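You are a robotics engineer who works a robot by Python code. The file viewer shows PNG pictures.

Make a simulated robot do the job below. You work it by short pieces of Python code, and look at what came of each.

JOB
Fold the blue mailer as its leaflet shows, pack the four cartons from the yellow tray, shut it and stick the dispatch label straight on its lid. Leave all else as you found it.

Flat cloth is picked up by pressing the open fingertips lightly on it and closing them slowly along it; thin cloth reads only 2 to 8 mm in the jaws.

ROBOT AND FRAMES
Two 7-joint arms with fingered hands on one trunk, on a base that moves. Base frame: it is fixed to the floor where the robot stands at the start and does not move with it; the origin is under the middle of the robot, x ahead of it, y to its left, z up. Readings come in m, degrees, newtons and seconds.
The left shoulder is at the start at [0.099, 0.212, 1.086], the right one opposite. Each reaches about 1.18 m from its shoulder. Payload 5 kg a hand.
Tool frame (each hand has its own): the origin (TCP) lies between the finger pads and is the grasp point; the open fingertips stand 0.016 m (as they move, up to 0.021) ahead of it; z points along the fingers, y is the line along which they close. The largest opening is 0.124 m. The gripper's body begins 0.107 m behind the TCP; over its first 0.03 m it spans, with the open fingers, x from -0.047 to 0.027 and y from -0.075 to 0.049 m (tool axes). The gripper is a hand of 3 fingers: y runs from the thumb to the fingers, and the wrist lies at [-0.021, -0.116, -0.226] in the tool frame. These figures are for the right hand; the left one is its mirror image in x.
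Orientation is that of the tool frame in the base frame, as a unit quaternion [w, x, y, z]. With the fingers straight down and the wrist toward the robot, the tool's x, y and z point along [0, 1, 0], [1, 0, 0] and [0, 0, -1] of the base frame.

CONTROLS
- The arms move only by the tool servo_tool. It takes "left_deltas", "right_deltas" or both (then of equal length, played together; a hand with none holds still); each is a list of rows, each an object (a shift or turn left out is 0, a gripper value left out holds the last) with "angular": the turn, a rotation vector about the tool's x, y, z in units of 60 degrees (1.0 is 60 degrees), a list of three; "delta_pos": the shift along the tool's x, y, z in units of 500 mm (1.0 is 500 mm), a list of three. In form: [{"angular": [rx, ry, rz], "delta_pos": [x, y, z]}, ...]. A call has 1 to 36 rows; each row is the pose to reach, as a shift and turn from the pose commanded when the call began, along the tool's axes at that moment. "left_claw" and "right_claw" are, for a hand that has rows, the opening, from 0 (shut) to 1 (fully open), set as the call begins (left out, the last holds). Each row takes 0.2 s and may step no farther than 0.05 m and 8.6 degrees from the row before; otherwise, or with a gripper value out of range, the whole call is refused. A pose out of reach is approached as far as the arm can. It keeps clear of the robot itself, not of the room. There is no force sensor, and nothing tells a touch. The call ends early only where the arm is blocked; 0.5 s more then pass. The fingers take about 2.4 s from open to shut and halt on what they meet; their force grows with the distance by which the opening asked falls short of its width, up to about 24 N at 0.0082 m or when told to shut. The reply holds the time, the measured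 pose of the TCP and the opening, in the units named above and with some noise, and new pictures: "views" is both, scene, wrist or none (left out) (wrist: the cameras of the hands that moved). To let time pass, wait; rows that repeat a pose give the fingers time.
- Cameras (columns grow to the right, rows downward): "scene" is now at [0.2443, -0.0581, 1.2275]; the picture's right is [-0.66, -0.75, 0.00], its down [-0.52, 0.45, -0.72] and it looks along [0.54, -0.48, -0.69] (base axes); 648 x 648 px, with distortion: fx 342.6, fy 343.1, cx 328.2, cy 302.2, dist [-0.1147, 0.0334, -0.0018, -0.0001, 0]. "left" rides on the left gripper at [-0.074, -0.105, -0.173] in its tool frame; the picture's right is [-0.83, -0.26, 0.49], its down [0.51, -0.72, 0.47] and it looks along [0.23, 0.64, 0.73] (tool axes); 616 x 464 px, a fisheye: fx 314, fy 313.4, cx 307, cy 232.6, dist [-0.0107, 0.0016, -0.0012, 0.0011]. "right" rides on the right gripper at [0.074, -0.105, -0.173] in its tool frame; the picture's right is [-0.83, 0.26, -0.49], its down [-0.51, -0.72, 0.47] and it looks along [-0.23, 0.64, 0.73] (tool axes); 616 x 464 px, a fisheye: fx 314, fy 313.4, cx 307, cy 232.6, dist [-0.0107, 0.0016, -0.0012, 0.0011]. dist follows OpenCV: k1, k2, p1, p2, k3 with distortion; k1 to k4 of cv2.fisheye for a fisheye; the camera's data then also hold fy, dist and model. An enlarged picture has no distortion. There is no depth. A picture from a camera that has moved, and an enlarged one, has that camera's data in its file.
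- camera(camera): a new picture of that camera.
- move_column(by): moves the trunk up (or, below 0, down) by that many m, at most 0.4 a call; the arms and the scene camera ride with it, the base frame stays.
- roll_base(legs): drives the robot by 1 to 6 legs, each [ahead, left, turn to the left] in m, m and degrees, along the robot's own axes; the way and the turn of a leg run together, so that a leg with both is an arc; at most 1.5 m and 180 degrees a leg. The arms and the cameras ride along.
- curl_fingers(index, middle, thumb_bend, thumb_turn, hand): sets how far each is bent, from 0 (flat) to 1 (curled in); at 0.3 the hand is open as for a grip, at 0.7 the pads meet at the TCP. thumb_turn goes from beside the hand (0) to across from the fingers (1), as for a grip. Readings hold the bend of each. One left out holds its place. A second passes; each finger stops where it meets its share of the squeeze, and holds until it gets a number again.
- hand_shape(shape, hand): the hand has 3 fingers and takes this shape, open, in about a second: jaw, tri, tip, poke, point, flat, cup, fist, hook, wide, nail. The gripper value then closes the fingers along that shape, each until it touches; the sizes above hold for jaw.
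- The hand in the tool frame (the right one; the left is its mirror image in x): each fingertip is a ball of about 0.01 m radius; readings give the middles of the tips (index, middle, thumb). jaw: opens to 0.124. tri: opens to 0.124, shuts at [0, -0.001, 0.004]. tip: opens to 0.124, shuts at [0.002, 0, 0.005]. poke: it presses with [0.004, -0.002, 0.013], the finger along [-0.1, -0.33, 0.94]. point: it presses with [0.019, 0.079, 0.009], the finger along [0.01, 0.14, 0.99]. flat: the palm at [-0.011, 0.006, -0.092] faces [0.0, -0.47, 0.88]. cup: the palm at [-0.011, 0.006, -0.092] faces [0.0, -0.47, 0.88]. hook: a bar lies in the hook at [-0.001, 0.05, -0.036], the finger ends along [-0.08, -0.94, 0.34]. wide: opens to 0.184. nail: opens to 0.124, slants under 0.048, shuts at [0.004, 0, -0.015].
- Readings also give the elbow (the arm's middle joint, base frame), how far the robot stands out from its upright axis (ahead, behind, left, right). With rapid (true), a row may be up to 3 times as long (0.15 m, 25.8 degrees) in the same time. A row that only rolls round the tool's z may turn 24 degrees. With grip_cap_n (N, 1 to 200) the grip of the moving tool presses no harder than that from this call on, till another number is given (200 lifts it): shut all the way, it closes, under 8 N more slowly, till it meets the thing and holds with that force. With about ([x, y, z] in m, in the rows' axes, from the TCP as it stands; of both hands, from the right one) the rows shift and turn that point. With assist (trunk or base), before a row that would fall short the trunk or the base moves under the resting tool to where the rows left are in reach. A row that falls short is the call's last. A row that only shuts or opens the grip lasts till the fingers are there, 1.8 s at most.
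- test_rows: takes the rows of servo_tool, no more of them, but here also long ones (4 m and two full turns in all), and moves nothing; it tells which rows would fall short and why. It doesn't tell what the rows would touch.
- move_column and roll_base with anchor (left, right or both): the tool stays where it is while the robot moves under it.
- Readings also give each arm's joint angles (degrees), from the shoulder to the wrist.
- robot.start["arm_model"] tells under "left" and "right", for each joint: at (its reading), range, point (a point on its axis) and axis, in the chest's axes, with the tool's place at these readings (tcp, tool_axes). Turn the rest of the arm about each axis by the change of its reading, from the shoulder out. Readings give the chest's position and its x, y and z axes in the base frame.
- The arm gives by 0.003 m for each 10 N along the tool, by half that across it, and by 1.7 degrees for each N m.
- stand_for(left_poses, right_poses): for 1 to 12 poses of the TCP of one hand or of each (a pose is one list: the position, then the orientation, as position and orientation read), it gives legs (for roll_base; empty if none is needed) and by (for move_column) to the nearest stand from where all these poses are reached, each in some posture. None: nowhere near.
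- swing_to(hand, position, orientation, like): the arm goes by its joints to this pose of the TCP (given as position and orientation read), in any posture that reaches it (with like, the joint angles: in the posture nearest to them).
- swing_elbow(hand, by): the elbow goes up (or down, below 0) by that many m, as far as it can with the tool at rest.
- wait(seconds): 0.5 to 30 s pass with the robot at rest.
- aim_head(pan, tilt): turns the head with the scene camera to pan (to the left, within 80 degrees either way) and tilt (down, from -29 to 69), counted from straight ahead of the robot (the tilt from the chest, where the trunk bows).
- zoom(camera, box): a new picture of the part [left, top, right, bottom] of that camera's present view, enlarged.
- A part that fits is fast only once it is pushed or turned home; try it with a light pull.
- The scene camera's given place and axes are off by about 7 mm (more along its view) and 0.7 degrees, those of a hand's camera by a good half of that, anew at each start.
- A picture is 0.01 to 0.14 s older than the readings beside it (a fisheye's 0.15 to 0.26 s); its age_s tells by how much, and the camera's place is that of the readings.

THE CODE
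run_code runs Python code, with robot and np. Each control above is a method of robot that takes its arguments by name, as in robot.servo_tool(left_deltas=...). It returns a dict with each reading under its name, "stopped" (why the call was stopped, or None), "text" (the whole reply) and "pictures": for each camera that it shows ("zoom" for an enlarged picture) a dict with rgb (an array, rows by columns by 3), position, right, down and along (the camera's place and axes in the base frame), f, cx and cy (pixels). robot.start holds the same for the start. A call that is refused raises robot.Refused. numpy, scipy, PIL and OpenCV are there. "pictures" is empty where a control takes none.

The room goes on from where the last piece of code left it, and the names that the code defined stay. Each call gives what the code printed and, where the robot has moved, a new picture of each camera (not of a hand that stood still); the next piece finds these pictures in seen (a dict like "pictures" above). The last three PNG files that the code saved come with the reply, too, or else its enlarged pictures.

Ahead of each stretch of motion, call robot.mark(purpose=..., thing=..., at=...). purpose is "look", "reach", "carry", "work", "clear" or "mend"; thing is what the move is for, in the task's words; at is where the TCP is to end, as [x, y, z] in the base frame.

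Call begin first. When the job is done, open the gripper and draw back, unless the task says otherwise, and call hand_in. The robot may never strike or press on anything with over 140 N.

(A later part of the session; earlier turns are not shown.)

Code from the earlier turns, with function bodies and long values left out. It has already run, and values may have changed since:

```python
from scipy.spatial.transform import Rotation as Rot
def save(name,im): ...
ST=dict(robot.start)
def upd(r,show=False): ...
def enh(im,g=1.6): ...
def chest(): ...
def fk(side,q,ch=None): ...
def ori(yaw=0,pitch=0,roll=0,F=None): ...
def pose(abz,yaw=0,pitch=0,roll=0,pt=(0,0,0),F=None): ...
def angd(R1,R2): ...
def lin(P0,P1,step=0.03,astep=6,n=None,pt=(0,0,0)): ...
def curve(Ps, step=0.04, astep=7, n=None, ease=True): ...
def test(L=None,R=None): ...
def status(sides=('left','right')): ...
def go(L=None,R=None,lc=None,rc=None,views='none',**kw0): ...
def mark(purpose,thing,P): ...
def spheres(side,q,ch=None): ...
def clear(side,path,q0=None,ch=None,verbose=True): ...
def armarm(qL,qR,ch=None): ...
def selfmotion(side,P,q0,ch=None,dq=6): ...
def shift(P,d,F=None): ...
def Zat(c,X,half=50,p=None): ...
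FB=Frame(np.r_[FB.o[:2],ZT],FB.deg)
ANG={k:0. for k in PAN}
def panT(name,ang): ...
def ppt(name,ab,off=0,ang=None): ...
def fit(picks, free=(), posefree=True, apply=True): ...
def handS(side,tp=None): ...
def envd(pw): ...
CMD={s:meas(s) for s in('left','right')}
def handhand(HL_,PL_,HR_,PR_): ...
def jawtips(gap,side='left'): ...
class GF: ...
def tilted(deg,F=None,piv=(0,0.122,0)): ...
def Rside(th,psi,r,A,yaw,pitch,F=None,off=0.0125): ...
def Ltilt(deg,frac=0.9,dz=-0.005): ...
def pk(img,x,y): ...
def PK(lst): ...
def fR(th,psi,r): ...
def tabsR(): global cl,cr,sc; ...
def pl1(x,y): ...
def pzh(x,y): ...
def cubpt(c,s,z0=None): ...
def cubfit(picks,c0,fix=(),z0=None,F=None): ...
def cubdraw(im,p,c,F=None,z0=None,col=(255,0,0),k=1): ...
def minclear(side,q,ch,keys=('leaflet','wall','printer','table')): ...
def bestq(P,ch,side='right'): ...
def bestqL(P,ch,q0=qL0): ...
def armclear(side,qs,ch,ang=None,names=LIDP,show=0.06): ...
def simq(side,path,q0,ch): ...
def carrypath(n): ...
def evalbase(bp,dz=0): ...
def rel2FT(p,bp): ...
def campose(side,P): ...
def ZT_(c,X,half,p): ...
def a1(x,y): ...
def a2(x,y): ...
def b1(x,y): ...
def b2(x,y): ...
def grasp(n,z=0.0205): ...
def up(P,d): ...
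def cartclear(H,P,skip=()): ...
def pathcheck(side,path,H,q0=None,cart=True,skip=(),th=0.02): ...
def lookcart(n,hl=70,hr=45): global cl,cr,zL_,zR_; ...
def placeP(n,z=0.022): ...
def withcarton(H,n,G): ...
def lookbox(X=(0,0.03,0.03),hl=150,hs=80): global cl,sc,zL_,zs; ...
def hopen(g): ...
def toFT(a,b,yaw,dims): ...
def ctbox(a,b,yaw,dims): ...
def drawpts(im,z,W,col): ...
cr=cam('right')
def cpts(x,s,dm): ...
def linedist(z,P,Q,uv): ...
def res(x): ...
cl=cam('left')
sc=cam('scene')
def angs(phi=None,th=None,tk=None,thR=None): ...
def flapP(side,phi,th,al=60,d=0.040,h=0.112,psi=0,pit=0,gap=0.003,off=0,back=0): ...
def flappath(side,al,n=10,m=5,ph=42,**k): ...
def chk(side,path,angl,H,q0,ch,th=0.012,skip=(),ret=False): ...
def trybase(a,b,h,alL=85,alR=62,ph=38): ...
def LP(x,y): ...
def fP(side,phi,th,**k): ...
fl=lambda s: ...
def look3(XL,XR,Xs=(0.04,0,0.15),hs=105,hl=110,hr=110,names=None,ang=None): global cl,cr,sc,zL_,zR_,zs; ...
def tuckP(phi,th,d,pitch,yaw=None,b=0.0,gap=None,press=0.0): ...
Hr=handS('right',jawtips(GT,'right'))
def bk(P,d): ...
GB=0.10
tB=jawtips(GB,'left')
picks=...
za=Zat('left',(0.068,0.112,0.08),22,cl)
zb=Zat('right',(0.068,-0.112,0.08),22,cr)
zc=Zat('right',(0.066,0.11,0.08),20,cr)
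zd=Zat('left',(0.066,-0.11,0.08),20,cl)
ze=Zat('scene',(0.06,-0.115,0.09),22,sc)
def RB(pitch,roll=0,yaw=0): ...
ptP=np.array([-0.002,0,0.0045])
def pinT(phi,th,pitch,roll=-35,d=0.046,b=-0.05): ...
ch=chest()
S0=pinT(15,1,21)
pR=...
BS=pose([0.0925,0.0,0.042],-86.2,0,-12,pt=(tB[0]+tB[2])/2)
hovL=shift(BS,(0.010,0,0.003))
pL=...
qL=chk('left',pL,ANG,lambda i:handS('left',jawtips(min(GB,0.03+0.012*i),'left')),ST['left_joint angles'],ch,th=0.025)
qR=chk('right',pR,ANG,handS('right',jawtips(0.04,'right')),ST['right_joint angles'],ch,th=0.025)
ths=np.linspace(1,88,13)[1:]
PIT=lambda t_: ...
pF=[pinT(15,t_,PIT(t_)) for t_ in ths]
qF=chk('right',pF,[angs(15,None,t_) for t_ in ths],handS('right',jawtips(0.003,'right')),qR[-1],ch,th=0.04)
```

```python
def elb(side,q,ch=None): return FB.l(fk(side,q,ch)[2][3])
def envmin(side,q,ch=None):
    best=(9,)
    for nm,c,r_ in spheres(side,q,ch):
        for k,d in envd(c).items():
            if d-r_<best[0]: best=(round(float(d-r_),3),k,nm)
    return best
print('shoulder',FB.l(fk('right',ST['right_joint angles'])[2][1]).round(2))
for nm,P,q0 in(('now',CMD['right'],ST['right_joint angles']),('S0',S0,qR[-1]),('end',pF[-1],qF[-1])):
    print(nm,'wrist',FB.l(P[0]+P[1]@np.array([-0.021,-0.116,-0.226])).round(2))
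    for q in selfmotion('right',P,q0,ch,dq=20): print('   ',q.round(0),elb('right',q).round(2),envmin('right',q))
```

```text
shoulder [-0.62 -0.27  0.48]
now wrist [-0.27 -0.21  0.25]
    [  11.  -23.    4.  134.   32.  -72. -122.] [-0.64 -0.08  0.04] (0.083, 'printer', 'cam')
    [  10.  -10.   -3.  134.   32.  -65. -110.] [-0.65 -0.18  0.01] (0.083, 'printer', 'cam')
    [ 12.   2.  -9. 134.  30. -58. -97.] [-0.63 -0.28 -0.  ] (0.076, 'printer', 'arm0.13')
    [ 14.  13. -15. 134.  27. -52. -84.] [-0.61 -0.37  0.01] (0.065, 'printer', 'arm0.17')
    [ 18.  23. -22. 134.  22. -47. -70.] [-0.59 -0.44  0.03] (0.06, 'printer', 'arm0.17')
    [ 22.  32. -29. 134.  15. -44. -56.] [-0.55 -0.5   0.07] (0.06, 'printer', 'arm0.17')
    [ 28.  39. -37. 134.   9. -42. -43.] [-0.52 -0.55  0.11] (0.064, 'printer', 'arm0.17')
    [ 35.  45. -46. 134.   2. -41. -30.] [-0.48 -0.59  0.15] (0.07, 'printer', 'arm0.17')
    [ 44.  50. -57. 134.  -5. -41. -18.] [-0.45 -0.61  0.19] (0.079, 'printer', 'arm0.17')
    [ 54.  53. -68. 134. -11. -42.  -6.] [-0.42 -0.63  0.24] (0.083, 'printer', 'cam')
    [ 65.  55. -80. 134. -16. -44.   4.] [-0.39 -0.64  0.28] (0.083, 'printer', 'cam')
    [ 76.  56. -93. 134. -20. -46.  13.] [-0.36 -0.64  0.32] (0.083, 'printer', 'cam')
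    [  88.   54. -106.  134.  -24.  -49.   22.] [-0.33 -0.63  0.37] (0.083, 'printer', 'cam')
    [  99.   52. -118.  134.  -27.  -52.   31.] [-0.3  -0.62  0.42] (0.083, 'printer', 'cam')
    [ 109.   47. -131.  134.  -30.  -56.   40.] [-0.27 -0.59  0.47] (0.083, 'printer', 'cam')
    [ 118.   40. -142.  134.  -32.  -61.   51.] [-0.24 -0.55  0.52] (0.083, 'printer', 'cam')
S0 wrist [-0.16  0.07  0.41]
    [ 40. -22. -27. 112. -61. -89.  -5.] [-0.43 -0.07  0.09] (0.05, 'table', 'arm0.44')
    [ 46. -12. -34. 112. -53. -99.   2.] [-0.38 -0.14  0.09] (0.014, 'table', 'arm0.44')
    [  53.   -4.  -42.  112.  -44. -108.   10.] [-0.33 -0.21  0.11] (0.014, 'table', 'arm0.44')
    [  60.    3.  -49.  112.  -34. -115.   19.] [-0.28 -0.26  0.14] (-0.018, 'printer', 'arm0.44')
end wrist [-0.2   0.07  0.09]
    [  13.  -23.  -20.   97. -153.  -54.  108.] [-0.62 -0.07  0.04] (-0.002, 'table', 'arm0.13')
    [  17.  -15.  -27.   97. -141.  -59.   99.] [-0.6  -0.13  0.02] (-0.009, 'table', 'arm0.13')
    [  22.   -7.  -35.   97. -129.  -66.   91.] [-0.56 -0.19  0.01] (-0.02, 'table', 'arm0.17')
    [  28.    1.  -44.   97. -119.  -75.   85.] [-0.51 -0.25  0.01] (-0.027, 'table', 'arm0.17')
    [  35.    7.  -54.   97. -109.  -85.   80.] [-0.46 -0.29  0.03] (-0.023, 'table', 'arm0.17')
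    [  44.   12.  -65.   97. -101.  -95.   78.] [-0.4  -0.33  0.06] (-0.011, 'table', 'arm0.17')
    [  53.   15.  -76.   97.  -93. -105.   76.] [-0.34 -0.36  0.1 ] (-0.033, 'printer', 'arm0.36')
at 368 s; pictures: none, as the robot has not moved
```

```python
def pinT(phi,th,pitch,roll=35,d=0.046,b=-0.05):
    R=RB(pitch,roll); return (FB.w(ppt('tuck',(0.307+d,b),0,angs(phi,None,th)))-R@ptP,R)
def blend(Pa,Pb,s,pos): return (FB.w(pos),lin(Pa,Pb,n=100)[int(s*100)-1][1])
S0=pinT(15,1,21)
pR=curve([CMD['right'],blend(CMD['right'],S0,0.35,[-0.06,-0.15,0.215]),blend(CMD['right'],S0,0.75,[-0.005,-0.165,0.282]),pinT(15,1,21,d=0.06,b=-0.125),S0],step=0.04,astep=7.5)
BS=pose([0.0925,0.0,0.042],-86.4,0,-24,pt=(tB[0]+tB[2])/2); hovL=shift(BS,(0.008,0,0.003)); print(FB.l(tB@BS[1].T+BS[0]).round(4))
pL=curve([CMD['left'],pose([-0.055,0.17,0.185],-87,2,38),pose([-0.02,0.235,0.18],-89,1,24),pose([0.07,0.245,0.15],-90,0,2),pose([0.135,0.13,0.10],-88,0,-18),pose([0.12,0.03,0.06],-86,0,-24),hovL],step=0.04,astep=7,n=len(pR))
qL=chk('left',pL,ANG,lambda i:handS('left',jawtips(min(GB,0.03+0.012*i),'left')),ST['left_joint angles'],ch,th=0.025)
qR=chk('right',pR,ANG,handS('right',jawtips(0.04,'right')),ST['right_joint angles'],ch,th=0.025); print(qR[:,3].max())
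print(armclear('left',qL,ch,show=0.04),armclear('right',qR,ch,show=0.04)); armarm(qL,qR,ch)
pF=[pinT(15,t_,PIT(t_)) for t_ in ths]
qF=chk('right',pF,[angs(15,None,t_) for t_ in ths],handS('right',jawtips(0.003,'right')),qR[-1],ch,th=0.04); print(armclear('right',qF,ch,show=0.05)); armarm(qL[-1:],qF,ch)
print(min(handhand(handS('left',tB),hovL,Hr,P) for P in [S0]+pF)); print(elb('right',qR[-1]),elb('right',qF[-1]),qF[:,3].max())
```

```text
[[ 0.0924 -0.0604  0.0432]
 [ 0.1138 -0.0595  0.0334]
 [ 0.0926  0.0604  0.0408]]
left 20 rows ik 0.0001 q0 [  86.   71.  -85.  131. -130.   30.  156.] qend [ 93.  20. -93.  47. -50.  77. 118.] |q6| 29.0 83.0 |q5| 130.0 |q7| 156.0 dq 14.0 
     {'back': (0.0097, 'thbT', 19), 'lid': (0.0201, 'thb2', 19), 'duL': (0.0175, 'midT', 2)}
right 20 rows ik 0.0002 q0 [ 54.  54. -66. 135.  -9. -43.  -3.] qend [ 56.  37. -40. 125.  27. -62.  68.] |q6| 43.0 62.0 |q5| 35.0 |q7| 68.0 dq 5.0 
     {'tuck': (0.0172, 'thbT', 18)}
138.40932062804924
{'lid': (0.035, 'arm0.17', 19), 'tuck': (0.026, 'arm0.17', 19), 'duL': (0.037, 'arm0.17', 19)} {'tuck': (0.028, 'back', 19)}
arm-arm (np.float64(0.14), 'back', 'back', 0)
right 12 rows ik 0.0001 q0 [ 50.  38. -40. 128.  15. -54.  68.] qend [ 14.   0.  -8. 109. -42.  32.  53.] |q6| 4.0 54.0 |q5| 43.0 |q7| 69.0 dq 11.0 
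     {'lid': (0.0258, 'midT', 11), 'tuck': (-0.0015, 'midT', 11), 'table': (0.0284, 'wrist', 11), 'printer': (0.015, 'wrist', 11)}
{'tuck': (0.028, 'back', 0), 'table': (-0.011, 'arm0.13', 11), 'printer': (-0.007, 'arm0.13', 7)}
arm-arm (np.float64(0.204), 'back', 'back', 11)
(0.126, 'palm', 'thbT')
[-0.3527 -0.5337  0.1864] [-0.6107 -0.2638 -0.0001] 128.68741344795998
at 368 s; pictures: none, as the robot has not moved
```

```python
def pinG(phi,th,pitch,roll=35,yaw=0,d=0.046,b=-0.05):
    R=RB(pitch,roll,yaw); return (FB.w(ppt('tuck',(0.307+d,b),0,angs(phi,None,th)))-R@ptP,R)
def evalpath(path,q0,tag=''):
    q,w=simq('right',path,q0,ch); e=[envmin('right',x) for x in q]; i=int(np.argmin([x[0] for x in e]))
    print(tag,'ik',round(w,4),'qend',q[-1].round(0),'q6',q[:,5].min().round(0),q[:,5].max().round(0),'q4max',q[:,3].max().round(0),'q7',q[:,6].min().round(0),q[:,6].max().round(0),'elbow z',np.array([elb('right',x)[2] for x in q]).min().round(2),e[i],i); return q
sm=selfmotion('right',CMD['right'],ST['right_joint angles'],ch,dq=20)
for q0 in(ST['right_joint angles'],sm[12]):
    print(np.round(q0))
    for roll in(10,35,55):
        for pe in(70,85):
            S=pinG(15,1,21,roll); path=lin(CMD['right'],S)+[pinG(15,t_,np.interp(t_,[0,20,80],[21,42,pe]),roll) for t_ in np.linspace(1,80,12)[1:]]
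            evalpath(path,q0,f'nat roll{roll} pe{pe}')
    for roll in(-35,-50):
        S=pinG(15,1,21,roll,180); path=lin(CMD['right'],S)+[pinG(15,t_,t_+20,roll,180) for t_ in np.linspace(1,85,12)[1:]]
        evalpath(path,q0,f'outer roll{roll}')
```

```text
[ 54.  53. -68. 134. -10. -42.  -7.]
nat roll10 pe70 ik 0.0 qend [ 27.  24. -42. 124. -65. -43.  78.] q6 -93.0 -43.0 q4max 134.0 q7 -3.0 78.0 elbow z 0.04 (-0.027, 'printer', 'arm0.44') 16
nat roll10 pe85 ik 0.0001 qend [ 25.  23. -42. 117. -99. -40. 106.] q6 -93.0 -38.0 q4max 134.0 q7 -3.0 106.0 elbow z 0.04 (-0.027, 'printer', 'arm0.44') 16
nat roll35 pe70 ik 0.0 qend [ 19.  19. -23. 121. -22.  -5.  53.] q6 -66.0 -5.0 q4max 134.0 q7 -3.0 60.0 elbow z 0.02 (-0.003, 'printer', 'arm0.13') 29
nat roll35 pe85 ik 0.0 qend [ 16.  10. -16. 114. -28.  18.  47.] q6 -66.0 18.0 q4max 134.0 q7 -3.0 60.0 elbow z 0.01 (-0.01, 'printer', 'arm0.13') 28
nat roll55 pe70 ik 0.0 qend [ 29.  34. -32. 113.  12.  13.  43.] q6 -42.0 13.0 q4max 134.0 q7 -3.0 64.0 elbow z 0.09 (-0.033, 'printer', 'arm0.17') 31
nat roll55 pe85 ik 0.0 qend [ 30.  31. -32. 106.   7.  29.  37.] q6 -42.0 29.0 q4max 134.0 q7 -3.0 64.0 elbow z 0.08 (-0.063, 'printer', 'arm0.17') 31
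outer roll-35 ik 0.0019 qend [  19.   -1.  -13.  130. -164.   69.  -23.] q6 -38.0 69.0 q4max 134.0 q7 -65.0 96.0 elbow z 0.0 (0.069, 'printer', 'arm0.17') 27
outer roll-50 ik 0.0002 qend [  77.   54.  -83.  128. -164.   38.   45.] q6 -37.0 61.0 q4max 133.0 q7 -47.0 67.0 elbow z 0.26 (0.076, 'printer', 'cam') 1
[  88.   54. -106.  134.  -24.  -49.   22.]
nat roll10 pe70 ik 0.0 qend [ 66.  40. -87. 124. -58. -78. 100.] q6 -85.0 -51.0 q4max 134.0 q7 25.0 100.0 elbow z 0.22 (0.038, 'printer', 'arm0.17') 27
nat roll10 pe85 ik 0.0 qend [ 64.  39. -90. 117. -77. -80. 107.] q6 -85.0 -51.0 q4max 134.0 q7 25.0 107.0 elbow z 0.21 (-0.007, 'printer', 'arm0.17') 27
nat roll35 pe70 ik 0.0 qend [ 46.  46. -61. 121. -73. -38. 124.] q6 -52.0 -38.0 q4max 134.0 q7 26.0 124.0 elbow z 0.17 (0.013, 'printer', 'arm0.17') 29
nat roll35 pe85 ik 0.0 qend [  44.   43.  -61.  114. -102.  -43.  141.] q6 -52.0 -38.0 q4max 134.0 q7 26.0 141.0 elbow z 0.16 (-0.027, 'printer', 'arm0.17') 29
nat roll55 pe70 ik 0.0 qend [ 23.  23. -20. 113. -42.  17.  91.] q6 -47.0 17.0 q4max 134.0 q7 26.0 106.0 elbow z 0.04 (-0.038, 'printer', 'arm0.17') 31
nat roll55 pe85 ik 0.0 qend [ 21.  12. -12. 106. -42.  36.  77.] q6 -47.0 36.0 q4max 134.0 q7 26.0 106.0 elbow z 0.01 (-0.07, 'printer', 'arm0.13') 31
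outer roll-35 ik 0.0019 qend [  19.   -1.  -13.  130. -164.   69.  -23.] q6 -42.0 69.0 q4max 134.0 q7 -23.0 96.0 elbow z 0.0 (0.069, 'printer', 'arm0.17') 27
outer roll-50 ik 0.0002 qend [  77.   54.  -83.  128. -164.   38.   45.] q6 -41.0 62.0 q4max 133.0 q7 -4.0 67.0 elbow z 0.33 (0.076, 'printer', 'cam') 1
at 368 s; pictures: none, as the robot has not moved
```

```python
def holdP(phi,th,d,pitch,gap,roll=35,b=-0.02,press=0.0):
    tp=jawtips(gap,'right')[2]; R=RB(pitch,roll)
    return (FB.w(ppt('tuck',(0.307+d,b),-(0.0125-press),angs(phi,None,th)))-R@tp,R)
def solvehold(phi,th,d,gap,roll=35,clr=0.0):
    # pitch at which the fingers just meet the lid's outer face
    from scipy.optimize import brentq
    R,tt=panT('lid',angs(phi,None,th)); tp=jawtips(gap,'right')
    def f(p):
        P=holdP(phi,th,d,p,gap,roll); Lc=(FB.l(tp[:2]@P[1].T+P[0])-tt)@R; return (-Lc[:,2]).min()-0.011-clr
    p=brentq(f,-80,70); P=holdP(phi,th,d,p,gap,roll); Lc=(FB.l(tp[:2]@P[1].T+P[0])-tt)@R
    return p,(0.307-Lc[:,0]).round(3)
for gap in(0.044,0.055):
    print(gap,[(k,)+tuple(np.round(x,3) for x in solvehold(*k,gap)) for k in[(15,62,0.047),(30,72,0.044),(45,88,0.04),(60,105,0.035),(70,105,0.034)]])
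for roll in(-30,-45):
    S=pinG(15,1,15,roll,180)
    path=curve([CMD['right'],pose([-0.05,-0.16,0.21],105,4,-52),pose([0.0,-0.17,0.275],150,-6,-40),pinG(15,1,15,roll,180,d=0.06,b=-0.125),S])
    q=evalpath(path,ST['right_joint angles'],f'appr {roll} {len(path)}')
    pF=[pinG(15,t_,t_+15+min(t_,8),roll,180) for t_ in np.linspace(1,85,13)[1:]]
    q=evalpath(pF,q[-1],'fold'); print(q[::3].round(0))
    H0=holdP(15,60,0.047,-25,0.05,-roll)
    q=evalpath(lin(pF[-1],H0),q[-1],'regrip')
    q=evalpath(lin(H0,holdP(70,105,0.034,30,0.05,-roll)),q[-1],'close')
```

```text
Traceback (most recent call last):
  File "code226", line 13, in <module>
    print(gap,[(k,)+tuple(np.round(x,3) for x in solvehold(*k,gap)) for k in[(15,62,0.047),(30,72,0.044),(45,88,0.04),(60,105,0.035),(70,105,0.034)]])
                                                 ~~~~~~~~~^^^^^^^^
  File "code226", line 10, in solvehold
    p=brentq(f,-80,70); P=holdP(phi,th,d,p,gap,roll); Lc=(FB.l(tp[:2]@P[1].T+P[0])-tt)@R
ValueError: f(a) and f(b) must have different signs
at 368 s; pictures: none, as the robot has not moved
```

```python
def solvehold(phi,th,d,gap,roll=35,clr=0.0):
    R,tt=panT('lid',angs(phi,None,th)); tp=jawtips(gap,'right')
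    for p in np.arange(80,-80,-0.5):
        P=holdP(phi,th,d,p,gap,roll); Lc=(FB.l(tp[:2]@P[1].T+P[0])-tt)@R
        ds=np.hypot(np.maximum(Lc[:,0]-0.307,0),Lc[:,2])-0.011-clr
        if ds.min()<0: return float(p),(0.307-Lc[:,0]).round(3).tolist()
    return None,None
for gap in(0.044,0.055,0.065):
    print(gap,[(k,solvehold(*k,gap)) for k in[(15,62,0.047),(30,72,0.044),(45,88,0.04),(60,105,0.035),(70,105,0.034)]])
for roll in(-30,-45):
    S=pinG(15,1,15,roll,180)
    path=curve([CMD['right'],pose([-0.05,-0.16,0.21],105,4,-52),pose([0.0,-0.17,0.275],150,-6,-40),pinG(15,1,15,roll,180,d=0.06,b=-0.125),S])
    q=evalpath(path,ST['right_joint angles'],f'appr {roll} {len(path)}')
    pF=[pinG(15,t_,t_+15+min(t_,8),roll,180) for t_ in np.linspace(1,85,13)[1:]]
    q=evalpath(pF,q[-1],'fold'); print(q[::3].round(0))
    H0=holdP(15,60,0.047,-25,0.05,-roll)
    q=evalpath(lin(pF[-1],H0),q[-1],'regrip')
    q=evalpath(lin(H0,holdP(70,105,0.034,30,0.05,-roll)),q[-1],'close')
```

```text
0.044 [((15, 62, 0.047), (-20.5, [0.002, 0.013])), ((30, 72, 0.044), (-2.5, [0.007, 0.019])), ((45, 88, 0.04), (14.5, [0.016, 0.028])), ((60, 105, 0.035), (26.0, [0.031, 0.042])), ((70, 105, 0.034), (35.0, [0.031, 0.043]))]
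0.055 [((15, 62, 0.047), (-29.5, [0.018, 0.028])), ((30, 72, 0.044), (-12.0, [0.023, 0.033])), ((45, 88, 0.04), (4.5, [0.033, 0.044])), ((60, 105, 0.035), (17.0, [0.047, 0.057])), ((70, 105, 0.034), (26.0, [0.047, 0.057]))]
0.065 [((15, 62, 0.047), (-35.0, [0.031, 0.04])), ((30, 72, 0.044), (-18.5, [0.037, 0.046])), ((45, 88, 0.04), (-2.0, [0.047, 0.057])), ((60, 105, 0.035), (11.0, [0.06, 0.069])), ((70, 105, 0.034), (20.0, [0.061, 0.07]))]
appr -30 20 ik 0.0001 qend [ 113.   33.  -96.   88.  129.  -82. -142.] q6 -85.0 -15.0 q4max 135.0 q7 -144.0 -8.0 elbow z 0.27 (0.081, 'printer', 'cam') 0
fold ik 0.0 qend [  96.   44. -111.  130.  -10.  -63.  -92.] q6 -70.0 -51.0 q4max 132.0 q7 -138.0 -92.0 elbow z 0.4 (0.139, 'table', 'back') 11
[[ 116.   38.  -98.  101.  116.  -70. -138.]
 [ 118.   42. -104.  117.   91.  -55. -126.]
 [ 115.   44. -108.  128.   53.  -52. -106.]
 [ 104.   45. -110.  132.   14.  -59.  -95.]]
regrip ik 0.0377 qend [ 142.   23. -142.  102.  -56.   24. -113.] q6 -59.0 24.0 q4max 130.0 q7 -172.0 -96.0 elbow z 0.41 (0.141, 'table', 'back') 0
close ik 0.0361 qend [  12.   -5.  -11.  127. -164.   53. -172.] q6 15.0 63.0 q4max 127.0 q7 -172.0 -42.0 elbow z 0.0 (0.026, 'printer', 'arm0.17') 7
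appr -45 20 ik 0.0001 qend [ 107.   37.  -92.   87.  135.  -79. -155.] q6 -83.0 -15.0 q4max 135.0 q7 -157.0 -8.0 elbow z 0.27 (0.081, 'printer', 'cam') 0
fold ik 0.0001 qend [  85.   52.  -96.  129.   -0.  -42. -116.] q6 -67.0 -40.0 q4max 129.0 q7 -155.0 -116.0 elbow z 0.36 (0.143, 'table', 'back') 11
[[ 109.   42.  -93.   99.  123.  -67. -155.]
 [ 111.   47.  -97.  114.  101.  -52. -150.]
 [ 109.   51. -102.  125.   66.  -41. -135.]
 [  96.   52. -100.  129.   25.  -42. -121.]]
regrip ik 0.0002 qend [ 141.   26. -147.  106.  -31.    9. -132.] q6 -39.0 9.0 q4max 128.0 q7 -166.0 -121.0 elbow z 0.37 (0.143, 'printer', 'arm0.00') 0
close ik 0.0002 qend [  21.   26.  -28.  123. -163.   33. -133.] q6 5.0 42.0 q4max 124.0 q7 -133.0 -47.0 elbow z 0.04 (0.003, 'printer', 'arm0.13') 9
at 368 s; pictures: none, as the robot has not moved
```

```python
HK=[(15,62,0.047,-25),(30,72,0.044,-7),(45,88,0.04,10),(60,105,0.035,22),(70,105,0.034,31)]
for k in(9,12,13,14):
    q0=sm[k]; print('elbow',elb('right',q0).round(2))
    for roll,pe in((10,70),(20,70)):
        S=pinG(15,1,21,roll)
        path=curve([CMD['right'],blend(CMD['right'],S,0.35,[-0.06,-0.15,0.215]),blend(CMD['right'],S,0.75,[-0.005,-0.165,0.282]),pinG(15,1,21,roll,d=0.06,b=-0.125),S])
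        q=evalpath(path,q0,f'  appr {roll} {len(path)}')
        pF=[pinG(15,t_,np.interp(t_,[0,20,78],[21,42,pe]),roll) for t_ in np.linspace(1,78,11)[1:]]
        q=evalpath(pF,q[-1],'  fold')
        Hs=[holdP(*h,0.05,35) for h in HK]
        q=evalpath(lin(pF[-1],Hs[0]),q[-1],'  regrip'); q=evalpath(curve(Hs),q[-1],'  close')
print('reversed')
def holdR(phi,th,d,pitch,gap,roll=-35,b=-0.02,press=0.0):
    tp=jawtips(gap,'right')[:2].mean(0); R=RB(pitch,roll,180)
    return (FB.w(ppt('tuck',(0.307+d,b),-(0.0115-press),angs(phi,None,th)))-R@tp,R)
for roll in(-30,-45):
    q0=[96,44,-111,130,-10,-63,-92] if roll==-30 else [85,52,-96,129,0,-42,-116]
    Pe=pinG(15,85,108,roll,180); Hs=[holdR(*h,0.05,roll) for h in HK]
    q=evalpath(lin(Pe,Hs[0]),q0,'  regrip'); q=evalpath(curve(Hs),q[-1],'  close')
```

```text
elbow [-0.42 -0.63  0.24]
  appr 10 19 ik 0.0 qend [ 61.  25. -44. 126.  12. -92.  56.] q6 -92.0 -44.0 q4max 140.0 q7 -3.0 56.0 elbow z 0.18 (0.019, 'printer', 'arm0.44') 18
  fold ik 0.0001 qend [ 37.  32. -55. 125. -63. -55.  86.] q6 -85.0 -55.0 q4max 132.0 q7 58.0 86.0 elbow z 0.09 (0.011, 'printer', 'arm0.17') 9
  regrip ik 0.0 qend [ 63.  21. -32. 104.  56. -96.  68.] q6 -96.0 -57.0 q4max 130.0 q7 68.0 81.0 elbow z 0.09 (0.016, 'printer', 'arm0.44') 13
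  close ik 0.0 qend [ 27.  30. -37. 126.  -2. -43.  63.] q6 -94.0 -43.0 q4max 127.0 q7 63.0 68.0 elbow z 0.07 (0.006, 'printer', 'arm0.44') 1
  appr 20 20 ik 0.0 qend [ 59.  31. -42. 126.  19. -81.  62.] q6 -81.0 -43.0 q4max 140.0 q7 -3.0 62.0 elbow z 0.18 (0.048, 'printer', 'arm0.44') 19
  fold ik 0.0001 qend [ 28.  29. -41. 124. -62. -34.  88.] q6 -74.0 -34.0 q4max 132.0 q7 63.0 88.0 elbow z 0.06 (0.01, 'printer', 'arm0.17') 9
  regrip ik 0.0001 qend [ 65.  24. -36. 104.  58. -93.  70.] q6 -93.0 -39.0 q4max 130.0 q7 69.0 81.0 elbow z 0.07 (0.015, 'printer', 'arm0.17') 0
  close ik 0.0 qend [ 29.  32. -40. 126.  -4. -43.  68.] q6 -91.0 -43.0 q4max 127.0 q7 67.0 70.0 elbow z 0.08 (0.016, 'printer', 'arm0.17') 9
elbow [-0.33 -0.63  0.37]
  appr 10 19 ik 0.0 qend [ 91.  40. -78. 126.  24. -82.  86.] q6 -82.0 -50.0 q4max 140.0 q7 25.0 86.0 elbow z 0.37 (0.092, 'printer', 'cam') 0
  fold ik 0.0 qend [ 75.  40. -97. 125. -55. -84. 103.] q6 -84.0 -82.0 q4max 132.0 q7 89.0 103.0 elbow z 0.27 (0.056, 'printer', 'arm0.17') 9
  regrip ik 0.0 qend [ 92.  40. -74. 104.  78. -66.  81.] q6 -82.0 -64.0 q4max 130.0 q7 81.0 103.0 elbow z 0.27 (0.073, 'printer', 'arm0.17') 0
  close ik 0.0 qend [ 60.  47. -78. 126. -20. -50. 109.] q6 -64.0 -50.0 q4max 127.0 q7 84.0 109.0 elbow z 0.23 (0.051, 'printer', 'arm0.17') 9
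  appr 20 20 ik 0.0 qend [ 90.  45. -79. 126.  24. -69.  91.] q6 -69.0 -49.0 q4max 140.0 q7 25.0 91.0 elbow z 0.37 (0.091, 'printer', 'cam') 0
  fold ik 0.0 qend [ 68.  45. -89. 124. -60. -69. 111.] q6 -69.0 -68.0 q4max 132.0 q7 95.0 111.0 elbow z 0.25 (0.047, 'printer', 'arm0.17') 9
  regrip ik 0.0 qend [ 94.  40. -77. 104.  79. -64.  81.] q6 -68.0 -61.0 q4max 130.0 q7 81.0 109.0 elbow z 0.26 (0.064, 'printer', 'arm0.17') 0
  close ik 0.0 qend [ 63.  48. -80. 126. -20. -50. 111.] q6 -62.0 -50.0 q4max 127.0 q7 84.0 111.0 elbow z 0.24 (0.055, 'printer', 'arm0.17') 9
elbow [-0.3  -0.62  0.42]
  appr 10 19 ik 0.0 qend [101.  41. -90. 126.  26. -78.  94.] q6 -78.0 -53.0 q4max 140.0 q7 33.0 94.0 elbow z 0.42 (0.092, 'printer', 'cam') 0
  fold ik 0.0 qend [  85.   38. -109.  125.  -51.  -91.  109.] q6 -91.0 -80.0 q4max 132.0 q7 98.0 109.0 elbow z 0.32 (0.078, 'printer', 'arm0.17') 9
  regrip ik 0.0 qend [102.  41. -88. 104.  83. -57.  83.] q6 -89.0 -56.0 q4max 130.0 q7 83.0 111.0 elbow z 0.33 (0.095, 'printer', 'arm0.17') 0
  close ik 0.0 qend [ 72.  48. -90. 126. -22. -52. 118.] q6 -55.0 -51.0 q4max 127.0 q7 86.0 118.0 elbow z 0.28 (0.069, 'printer', 'arm0.17') 9
  appr 20 20 ik 0.0 qend [101.  46. -91. 126.  24. -66.  99.] q6 -66.0 -52.0 q4max 140.0 q7 34.0 99.0 elbow z 0.42 (0.091, 'printer', 'cam') 0
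  fold ik 0.0 qend [  80.   44. -102.  124.  -57.  -76.  116.] q6 -76.0 -68.0 q4max 132.0 q7 103.0 116.0 elbow z 0.3 (0.067, 'printer', 'arm0.13') 9
  regrip ik 0.0 qend [105.  41. -91. 104.  85. -55.  83.] q6 -74.0 -53.0 q4max 130.0 q7 83.0 115.0 elbow z 0.31 (0.085, 'printer', 'arm0.17') 0
  close ik 0.0 qend [ 74.  48. -93. 126. -23. -53. 121.] q6 -53.0 -49.0 q4max 127.0 q7 87.0 121.0 elbow z 0.29 (0.074, 'printer', 'arm0.17') 9
elbow [-0.27 -0.59  0.47]
  appr 10 19 ik 0.0 qend [ 111.   40. -101.  126.   28.  -74.  101.] q6 -74.0 -57.0 q4max 140.0 q7 43.0 101.0 elbow z 0.47 (0.092, 'printer', 'cam') 0
  fold ik 0.0001 qend [  95.   35. -120.  125.  -47.  -98.  115.] q6 -98.0 -78.0 q4max 132.0 q7 106.0 115.0 elbow z 0.38 (0.1, 'printer', 'arm0.17') 9
  regrip ik 0.0 qend [ 112.   40. -101.  104.   89.  -49.   83.] q6 -95.0 -48.0 q4max 130.0 q7 83.0 119.0 elbow z 0.38 (0.117, 'printer', 'arm0.13') 0
  close ik 0.0 qend [  82.   47. -102.  126.  -24.  -55.  127.] q6 -55.0 -44.0 q4max 127.0 q7 88.0 127.0 elbow z 0.32 (0.086, 'printer', 'arm0.13') 9
  appr 20 20 ik 0.0 qend [ 111.   45. -102.  126.   24.  -63.  107.] q6 -63.0 -53.0 q4max 140.0 q7 43.0 107.0 elbow z 0.47 (0.091, 'printer', 'cam') 0
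  fold ik 0.0001 qend [  90.   42. -114.  124.  -55.  -83.  121.] q6 -83.0 -67.0 q4max 132.0 q7 111.0 121.0 elbow z 0.35 (0.082, 'printer', 'arm0.13') 9
  regrip ik 0.0 qend [ 115.   40. -105.  104.   91.  -47.   83.] q6 -81.0 -45.0 q4max 130.0 q7 83.0 121.0 elbow z 0.36 (0.101, 'printer', 'arm0.13') 0
  close ik 0.0 qend [  85.   47. -105.  126.  -25.  -56.  129.] q6 -56.0 -41.0 q4max 127.0 q7 89.0 129.0 elbow z 0.34 (0.09, 'printer', 'arm0.13') 9
reversed
  regrip ik 0.0 qend [ 104.   15. -101.   52.  157. -111. -141.] q6 -111.0 -48.0 q4max 131.0 q7 -145.0 -93.0 elbow z 0.41 (0.147, 'table', 'back') 0
  close ik 0.0 qend [ 112.   35. -113.  109.  108.  -51. -133.] q6 -105.0 -51.0 q4max 109.0 q7 -143.0 -133.0 elbow z 0.46 (0.142, 'table', 'back') 9
  regrip ik 0.0 qend [ 101.   21.  -98.   57.  162. -103. -148.] q6 -103.0 -38.0 q4max 129.0 q7 -158.0 -118.0 elbow z 0.38 (0.15, 'table', 'back') 0
  close ik 0.0 qend [ 106.   41. -108.  106.  117.  -49. -155.] q6 -99.0 -49.0 q4max 106.0 q7 -158.0 -149.0 elbow z 0.44 (0.129, 'table', 'back') 9
at 368 s; pictures: none, as the robot has not moved
```

```python
RP=20
S0=pinG(15,1,21,RP)
mark('reach','tuck flap of the blue mailer',S0)
r=upd(robot.swing_elbow(hand='right',by=0.21)); print(r.get('stopped')); status(('right',))
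ch=chest()
pR=curve([CMD['right'],blend(CMD['right'],S0,0.35,[-0.06,-0.15,0.215]),blend(CMD['right'],S0,0.75,[-0.005,-0.165,0.282]),pinG(15,1,21,RP,d=0.06,b=-0.125),S0],step=0.04,astep=7.5)
pL=curve([CMD['left'],pose([-0.055,0.175,0.185],-87,2,38),pose([-0.02,0.24,0.18],-89,1,24),pose([0.07,0.25,0.15],-90,0,2),pose([0.135,0.13,0.10],-88,0,-18),pose([0.12,0.03,0.06],-86,0,-24),hovL],step=0.04,astep=7,n=len(pR))
qL=chk('left',pL,ANG,lambda i:handS('left',jawtips(min(GB,0.03+0.012*i),'left')),ST['left_joint angles'],ch,th=0.025)
qR=chk('right',pR,ANG,handS('right',jawtips(0.04,'right')),ST['right_joint angles'],ch,th=0.025)
print(armclear('left',qL,ch,show=0.04),armclear('right',qR,ch,show=0.04)); armarm(qL,qR,ch)
ths=np.linspace(1,78,11)[1:]; pF=[pinG(15,t_,np.interp(t_,[0,20,78],[21,42,72]),RP) for t_ in ths]
qF=chk('right',pF,[angs(15,None,t_) for t_ in ths],handS('right',jawtips(0.003,'right')),qR[-1],ch,th=0.04); evalpath(pF,qR[-1])
r=test(L=pL,R=pR+pF)
```

```text
None
right tcp [-0.062  -0.1027  0.1524] ypr [ 86.1   3.7 -68.8] err mm [-0.5  0.1  1. ] deg 0.2 gap 0.025 wide [0.61, 0.61, 0.62, 1.0]
    tips [[0.0084, 0.0231, 0.0046], [-0.0162, 0.0224, 0.0047], [-0.0004, -0.0251, 0.0031]] -> [[-0.0592, -0.0792, 0.1444], [-0.0504, -0.082, 0.1672], [-0.0607, -0.1279, 0.15]]
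    q [105.6, 49.0, -126.3, 134.2, -28.7, -54.4, 36.9] elbow [-0.28 -0.6   0.45]
left 19 rows ik 0.0002 q0 [  86.   71.  -85.  131. -130.   30.  156.] qend [ 93.  19. -93.  47. -50.  77. 118.] |q6| 29.0 83.0 |q5| 130.0 |q7| 156.0 dq 15.0 
     {'back': (0.0097, 'thbT', 18), 'lid': (0.0201, 'thb2', 18), 'duL': (0.019, 'midT', 2)}
right 19 rows ik 0.0 q0 [ 106.   51. -125.  135.  -27.  -55.   40.] qend [107.  45. -98. 126.  24. -64. 104.] |q6| 53.0 64.0 |q5| 27.0 |q7| 104.0 dq 5.0 
     {'tuck': (0.017, 'thbT', 16)}
{'lid': (0.035, 'arm0.17', 18), 'tuck': (0.026, 'arm0.17', 18), 'duL': (0.038, 'arm0.17', 18)} {'tuck': (0.035, 'back', 18)}
arm-arm (np.float64(0.141), 'back', 'back', 0)
right 10 rows ik 0.0001 q0 [104.  46. -99. 129.   9. -67. 108.] qend [  86.   43. -110.  123.  -58.  -81.  119.] |q6| 67.0 81.0 |q5| 58.0 |q7| 119.0 dq 13.0 
     {'lid': (0.0268, 'midT', 9), 'tuck': (-0.0023, 'midT', 9)}
 ik 0.0001 qend [  86.   43. -110.  123.  -58.  -81.  119.] q6 -81.0 -67.0 q4max 132.0 q7 108.0 119.0 elbow z 0.33 (0.07, 'printer', 'arm0.13') 9
every row is in reach
left fingertips at the last pose, as now bent (base frame): [[0.962, -0.269, 0.897], [0.985, -0.275, 0.887], [0.983, -0.224, 0.895]]
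right fingertips at the last pose, as now bent (base frame): [[0.859, -0.249, 1.094], [0.859, -0.274, 1.091], [0.844, -0.253, 1.048]]
at 371 s; pictures: scene
```

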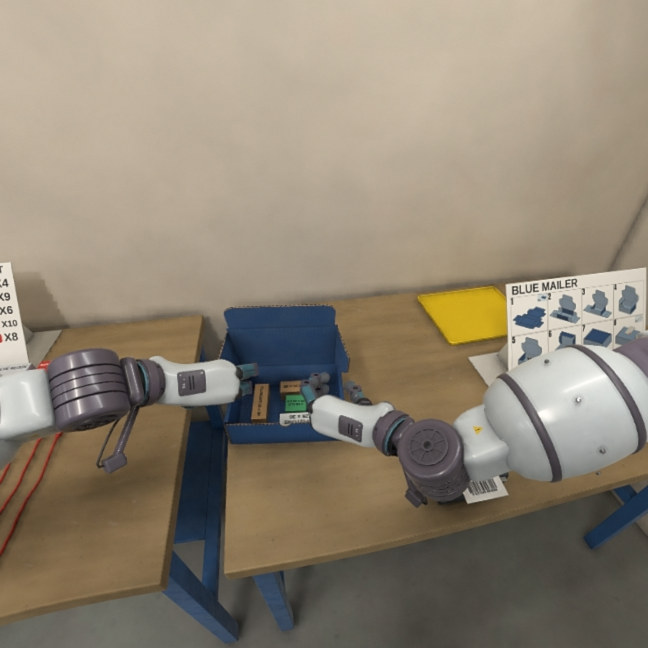

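```python
r=go(L=pL,R=pR,lc=GB/0.124,rc=0.04/0.184); status()
look3((0.08,0.0,0.06),(0.03,-0.05,0.25),Xs=(0.03,0,0.16),names=['base','front','back','lid','tuck','duL','duR','spL','spR'],hs=100,hl=130,hr=120)
```

```text
left tcp [ 0.1071 -0.0013  0.0478] ypr [-86.4  -0.  -24. ] err mm [ 1.1 -0.9  0.3] deg 0.0 gap 0.098 jaw [0.38, 0.38, 0.39, 0.99]
    tips [[-0.0085, 0.06, 0.005], [0.0163, 0.0591, 0.0053], [-0.0001, -0.0619, 0.0029]] -> [[0.1011, -0.0618, 0.0467], [0.1235, -0.0595, 0.0363], [0.102, 0.0604, 0.0452]]
    q [90.5, 19.3, -87.1, 47.0, -55.7, 78.8, 119.7] elbow [-0.19  0.29  0.35]
right tcp [ 0.0215 -0.0489  0.2716] ypr [ 0.3 20.9 19.9] err mm [ 1.1  0.8 -0.6] deg 0.3 gap 0.0364 wide [0.57, 0.57, 0.58, 1.0]
    tips [[0.0094, 0.0288, 0.0046], [-0.0162, 0.0303, 0.005], [-0.0005, -0.0315, 0.0042]] -> [[0.0488, -0.0384, 0.2808], [0.0536, -0.0623, 0.2729], [-0.0064, -0.048, 0.2565]]
    q [107.3, 45.1, -98.2, 126.0, 24.5, -63.8, 104.1] elbow [-0.25 -0.57  0.48]
at 376 s; pictures: scene, right, left, a.png
```

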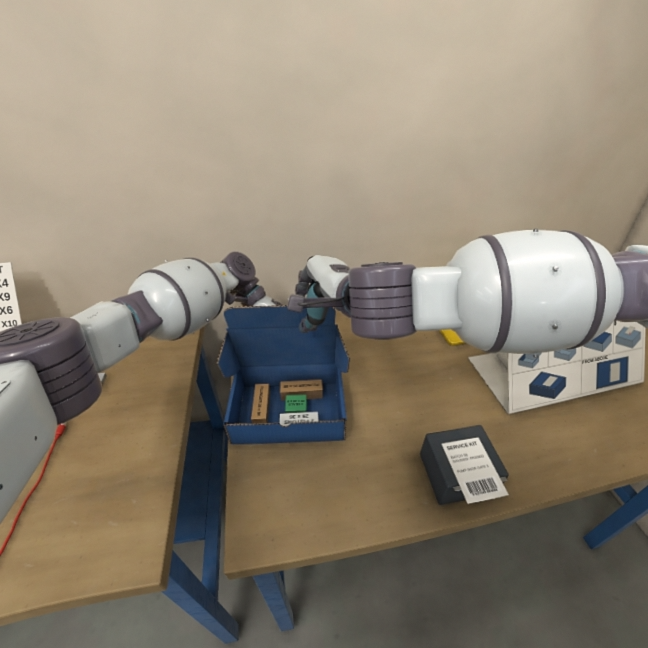

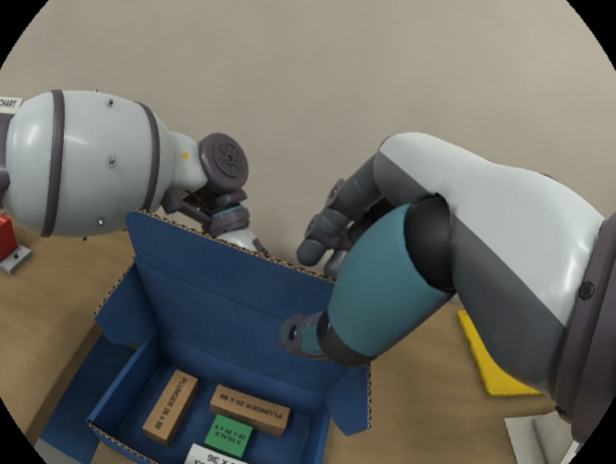

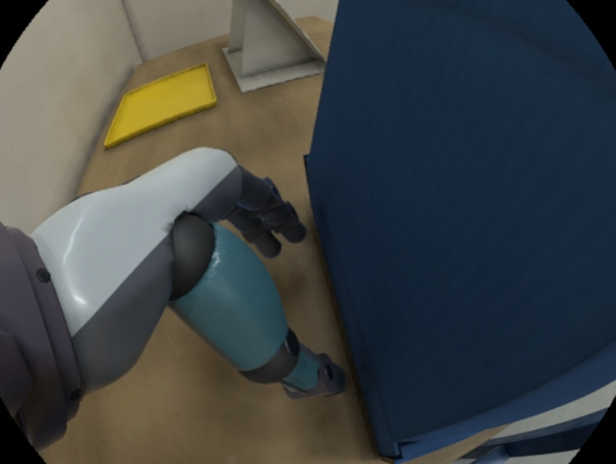

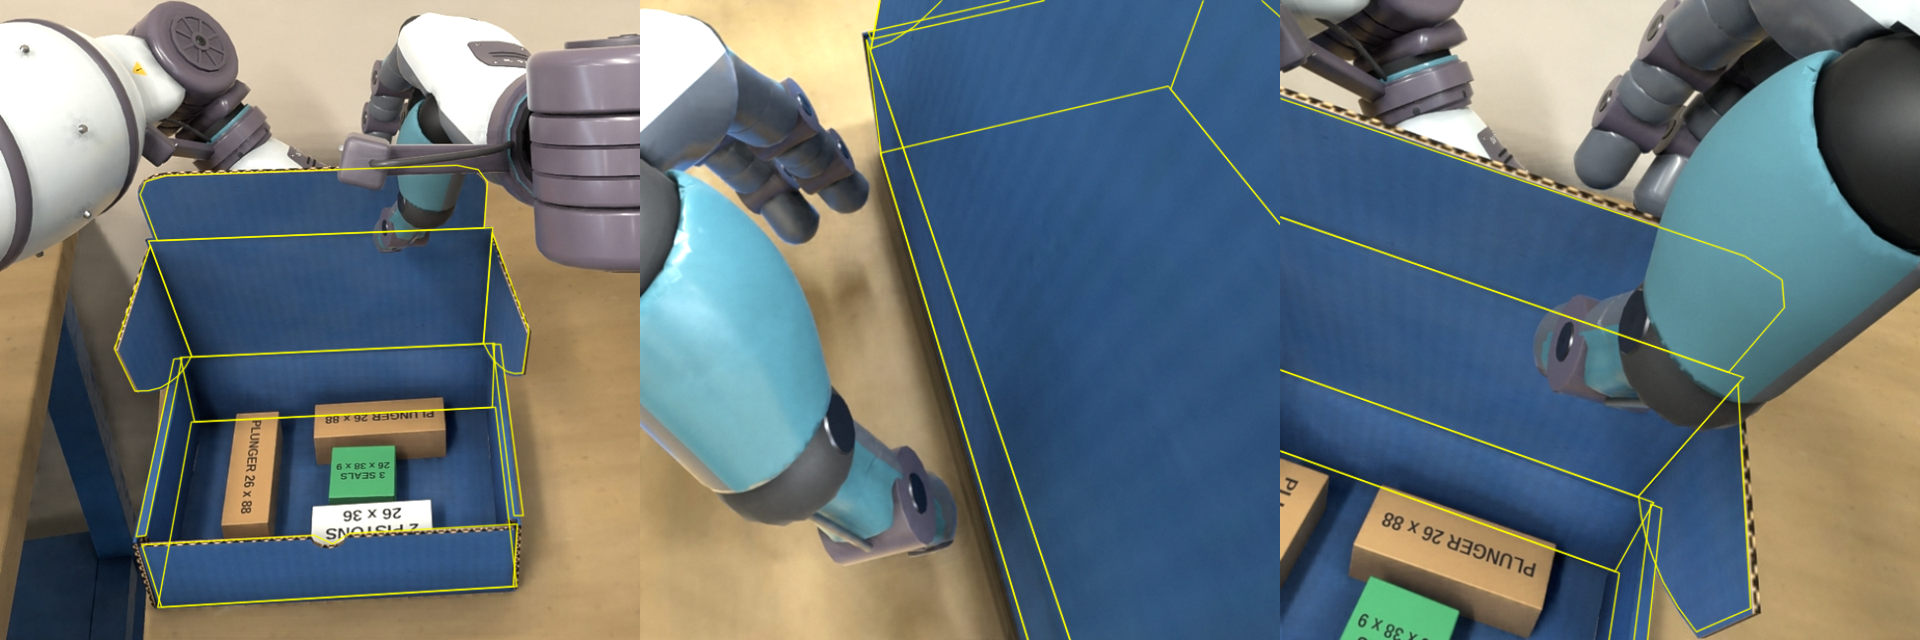

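```python
BS2=shift(BS,(-0.002,0,0))
mark('work','tuck flap of the blue mailer',pF[-1])
r=go(L=[BS2],R=[S0],rc=0,grip_cap_n=14)
r=go(R=[S0]); print(ST['right_finger_gap'])
if ST['right_finger_gap']<0.008:
    r=go(R=pF)
status()
look3((0.06,0.0,0.10),(0.0,0.0,0.19),Xs=(0.03,0,0.16),names=['base','front','back','lid','tuck','duL','duR','spL','spR'],hs=100,hl=200,hr=170,ang=angs(15,None,78))
```

```text
0.0
Traceback (most recent call last):
  File "code231", line 6, in <module>
    r=go(R=pF)
  File "code16", line 63, in go
    r=upd(robot.servo_tool(**kw))
          ~~~~~~~~~~~~~~~~^^^^^^
Refused: row 1 steps farther than a row can; nothing moved
at 377 s; pictures: scene, right, left
```

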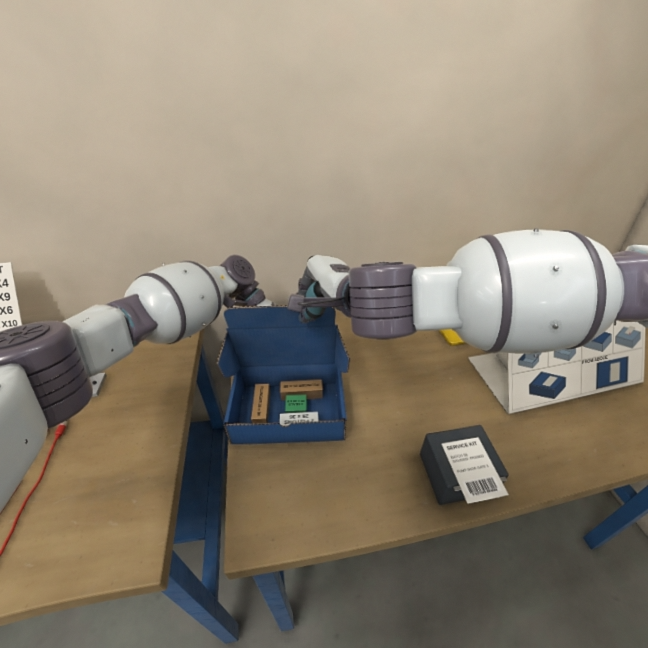

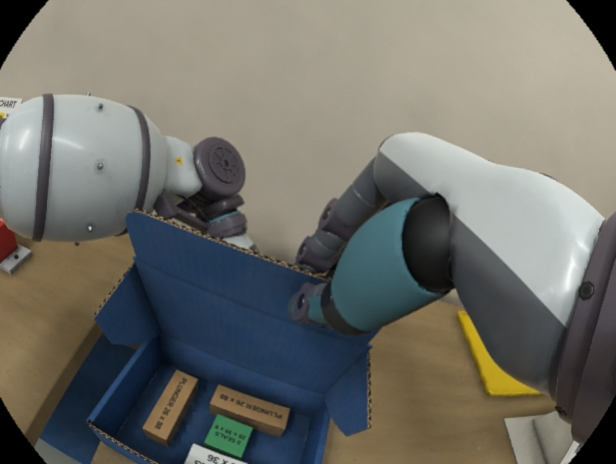

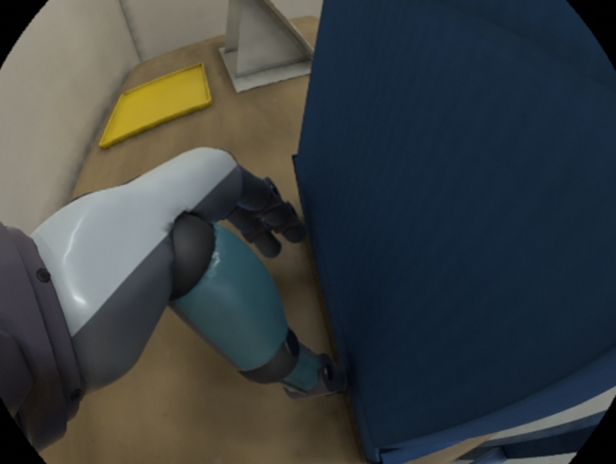

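```python
ths=np.linspace(1,78,13)[1:]; pF=[pinG(15,t_,np.interp(t_,[1,22,78],[21,44,72]),RP) for t_ in ths]
print(max(angd(a[1],b[1]) for a,b in zip([CMD['right']]+pF[:-1],pF)))
r=go(R=pF)
status()
look3((0.06,0.0,0.10),(0.0,0.0,0.19),Xs=(0.03,0,0.16),names=['base','front','back','lid','tuck','duL','duR','spL','spR'],hs=100,hl=200,hr=170,ang=angs(15,None,78))
```

```text
7.027777777777786
left tcp [ 0.0959 -0.002   0.0454] ypr [-86.4  -0.  -23.9] err mm [-0.1 -1.6  0.9] deg 0.1 gap 0.098 jaw [0.38, 0.38, 0.39, 0.99]
    tips [[-0.0085, 0.06, 0.005], [0.0163, 0.0591, 0.0053], [-0.0001, -0.0619, 0.0029]] -> [[0.0899, -0.0625, 0.0442], [0.1124, -0.0602, 0.0339], [0.0908, 0.0597, 0.0428]]
    q [90.1, 20.8, -87.3, 50.1, -56.0, 77.6, 120.8] elbow [-0.19  0.3   0.35]
right tcp [-0.017  -0.0475  0.2284] ypr [-1.4 72.6 21.6] err mm [-1.9  2.2  6.4] deg 0.8 gap 0.0 wide [0.67, 0.69, 0.7, 1.0]
    tips [[0.0087, 0.0096, 0.0061], [-0.0164, 0.0113, 0.0052], [0.0001, -0.0085, 0.0044]] -> [[-0.0115, -0.0373, 0.2368], [-0.0036, -0.0611, 0.2359], [-0.0156, -0.0458, 0.2191]]
    q [85.7, 42.5, -109.8, 123.7, -58.6, -81.4, 119.6] elbow [-0.28 -0.56  0.33]
at 380 s; pictures: scene, right, a.png
```

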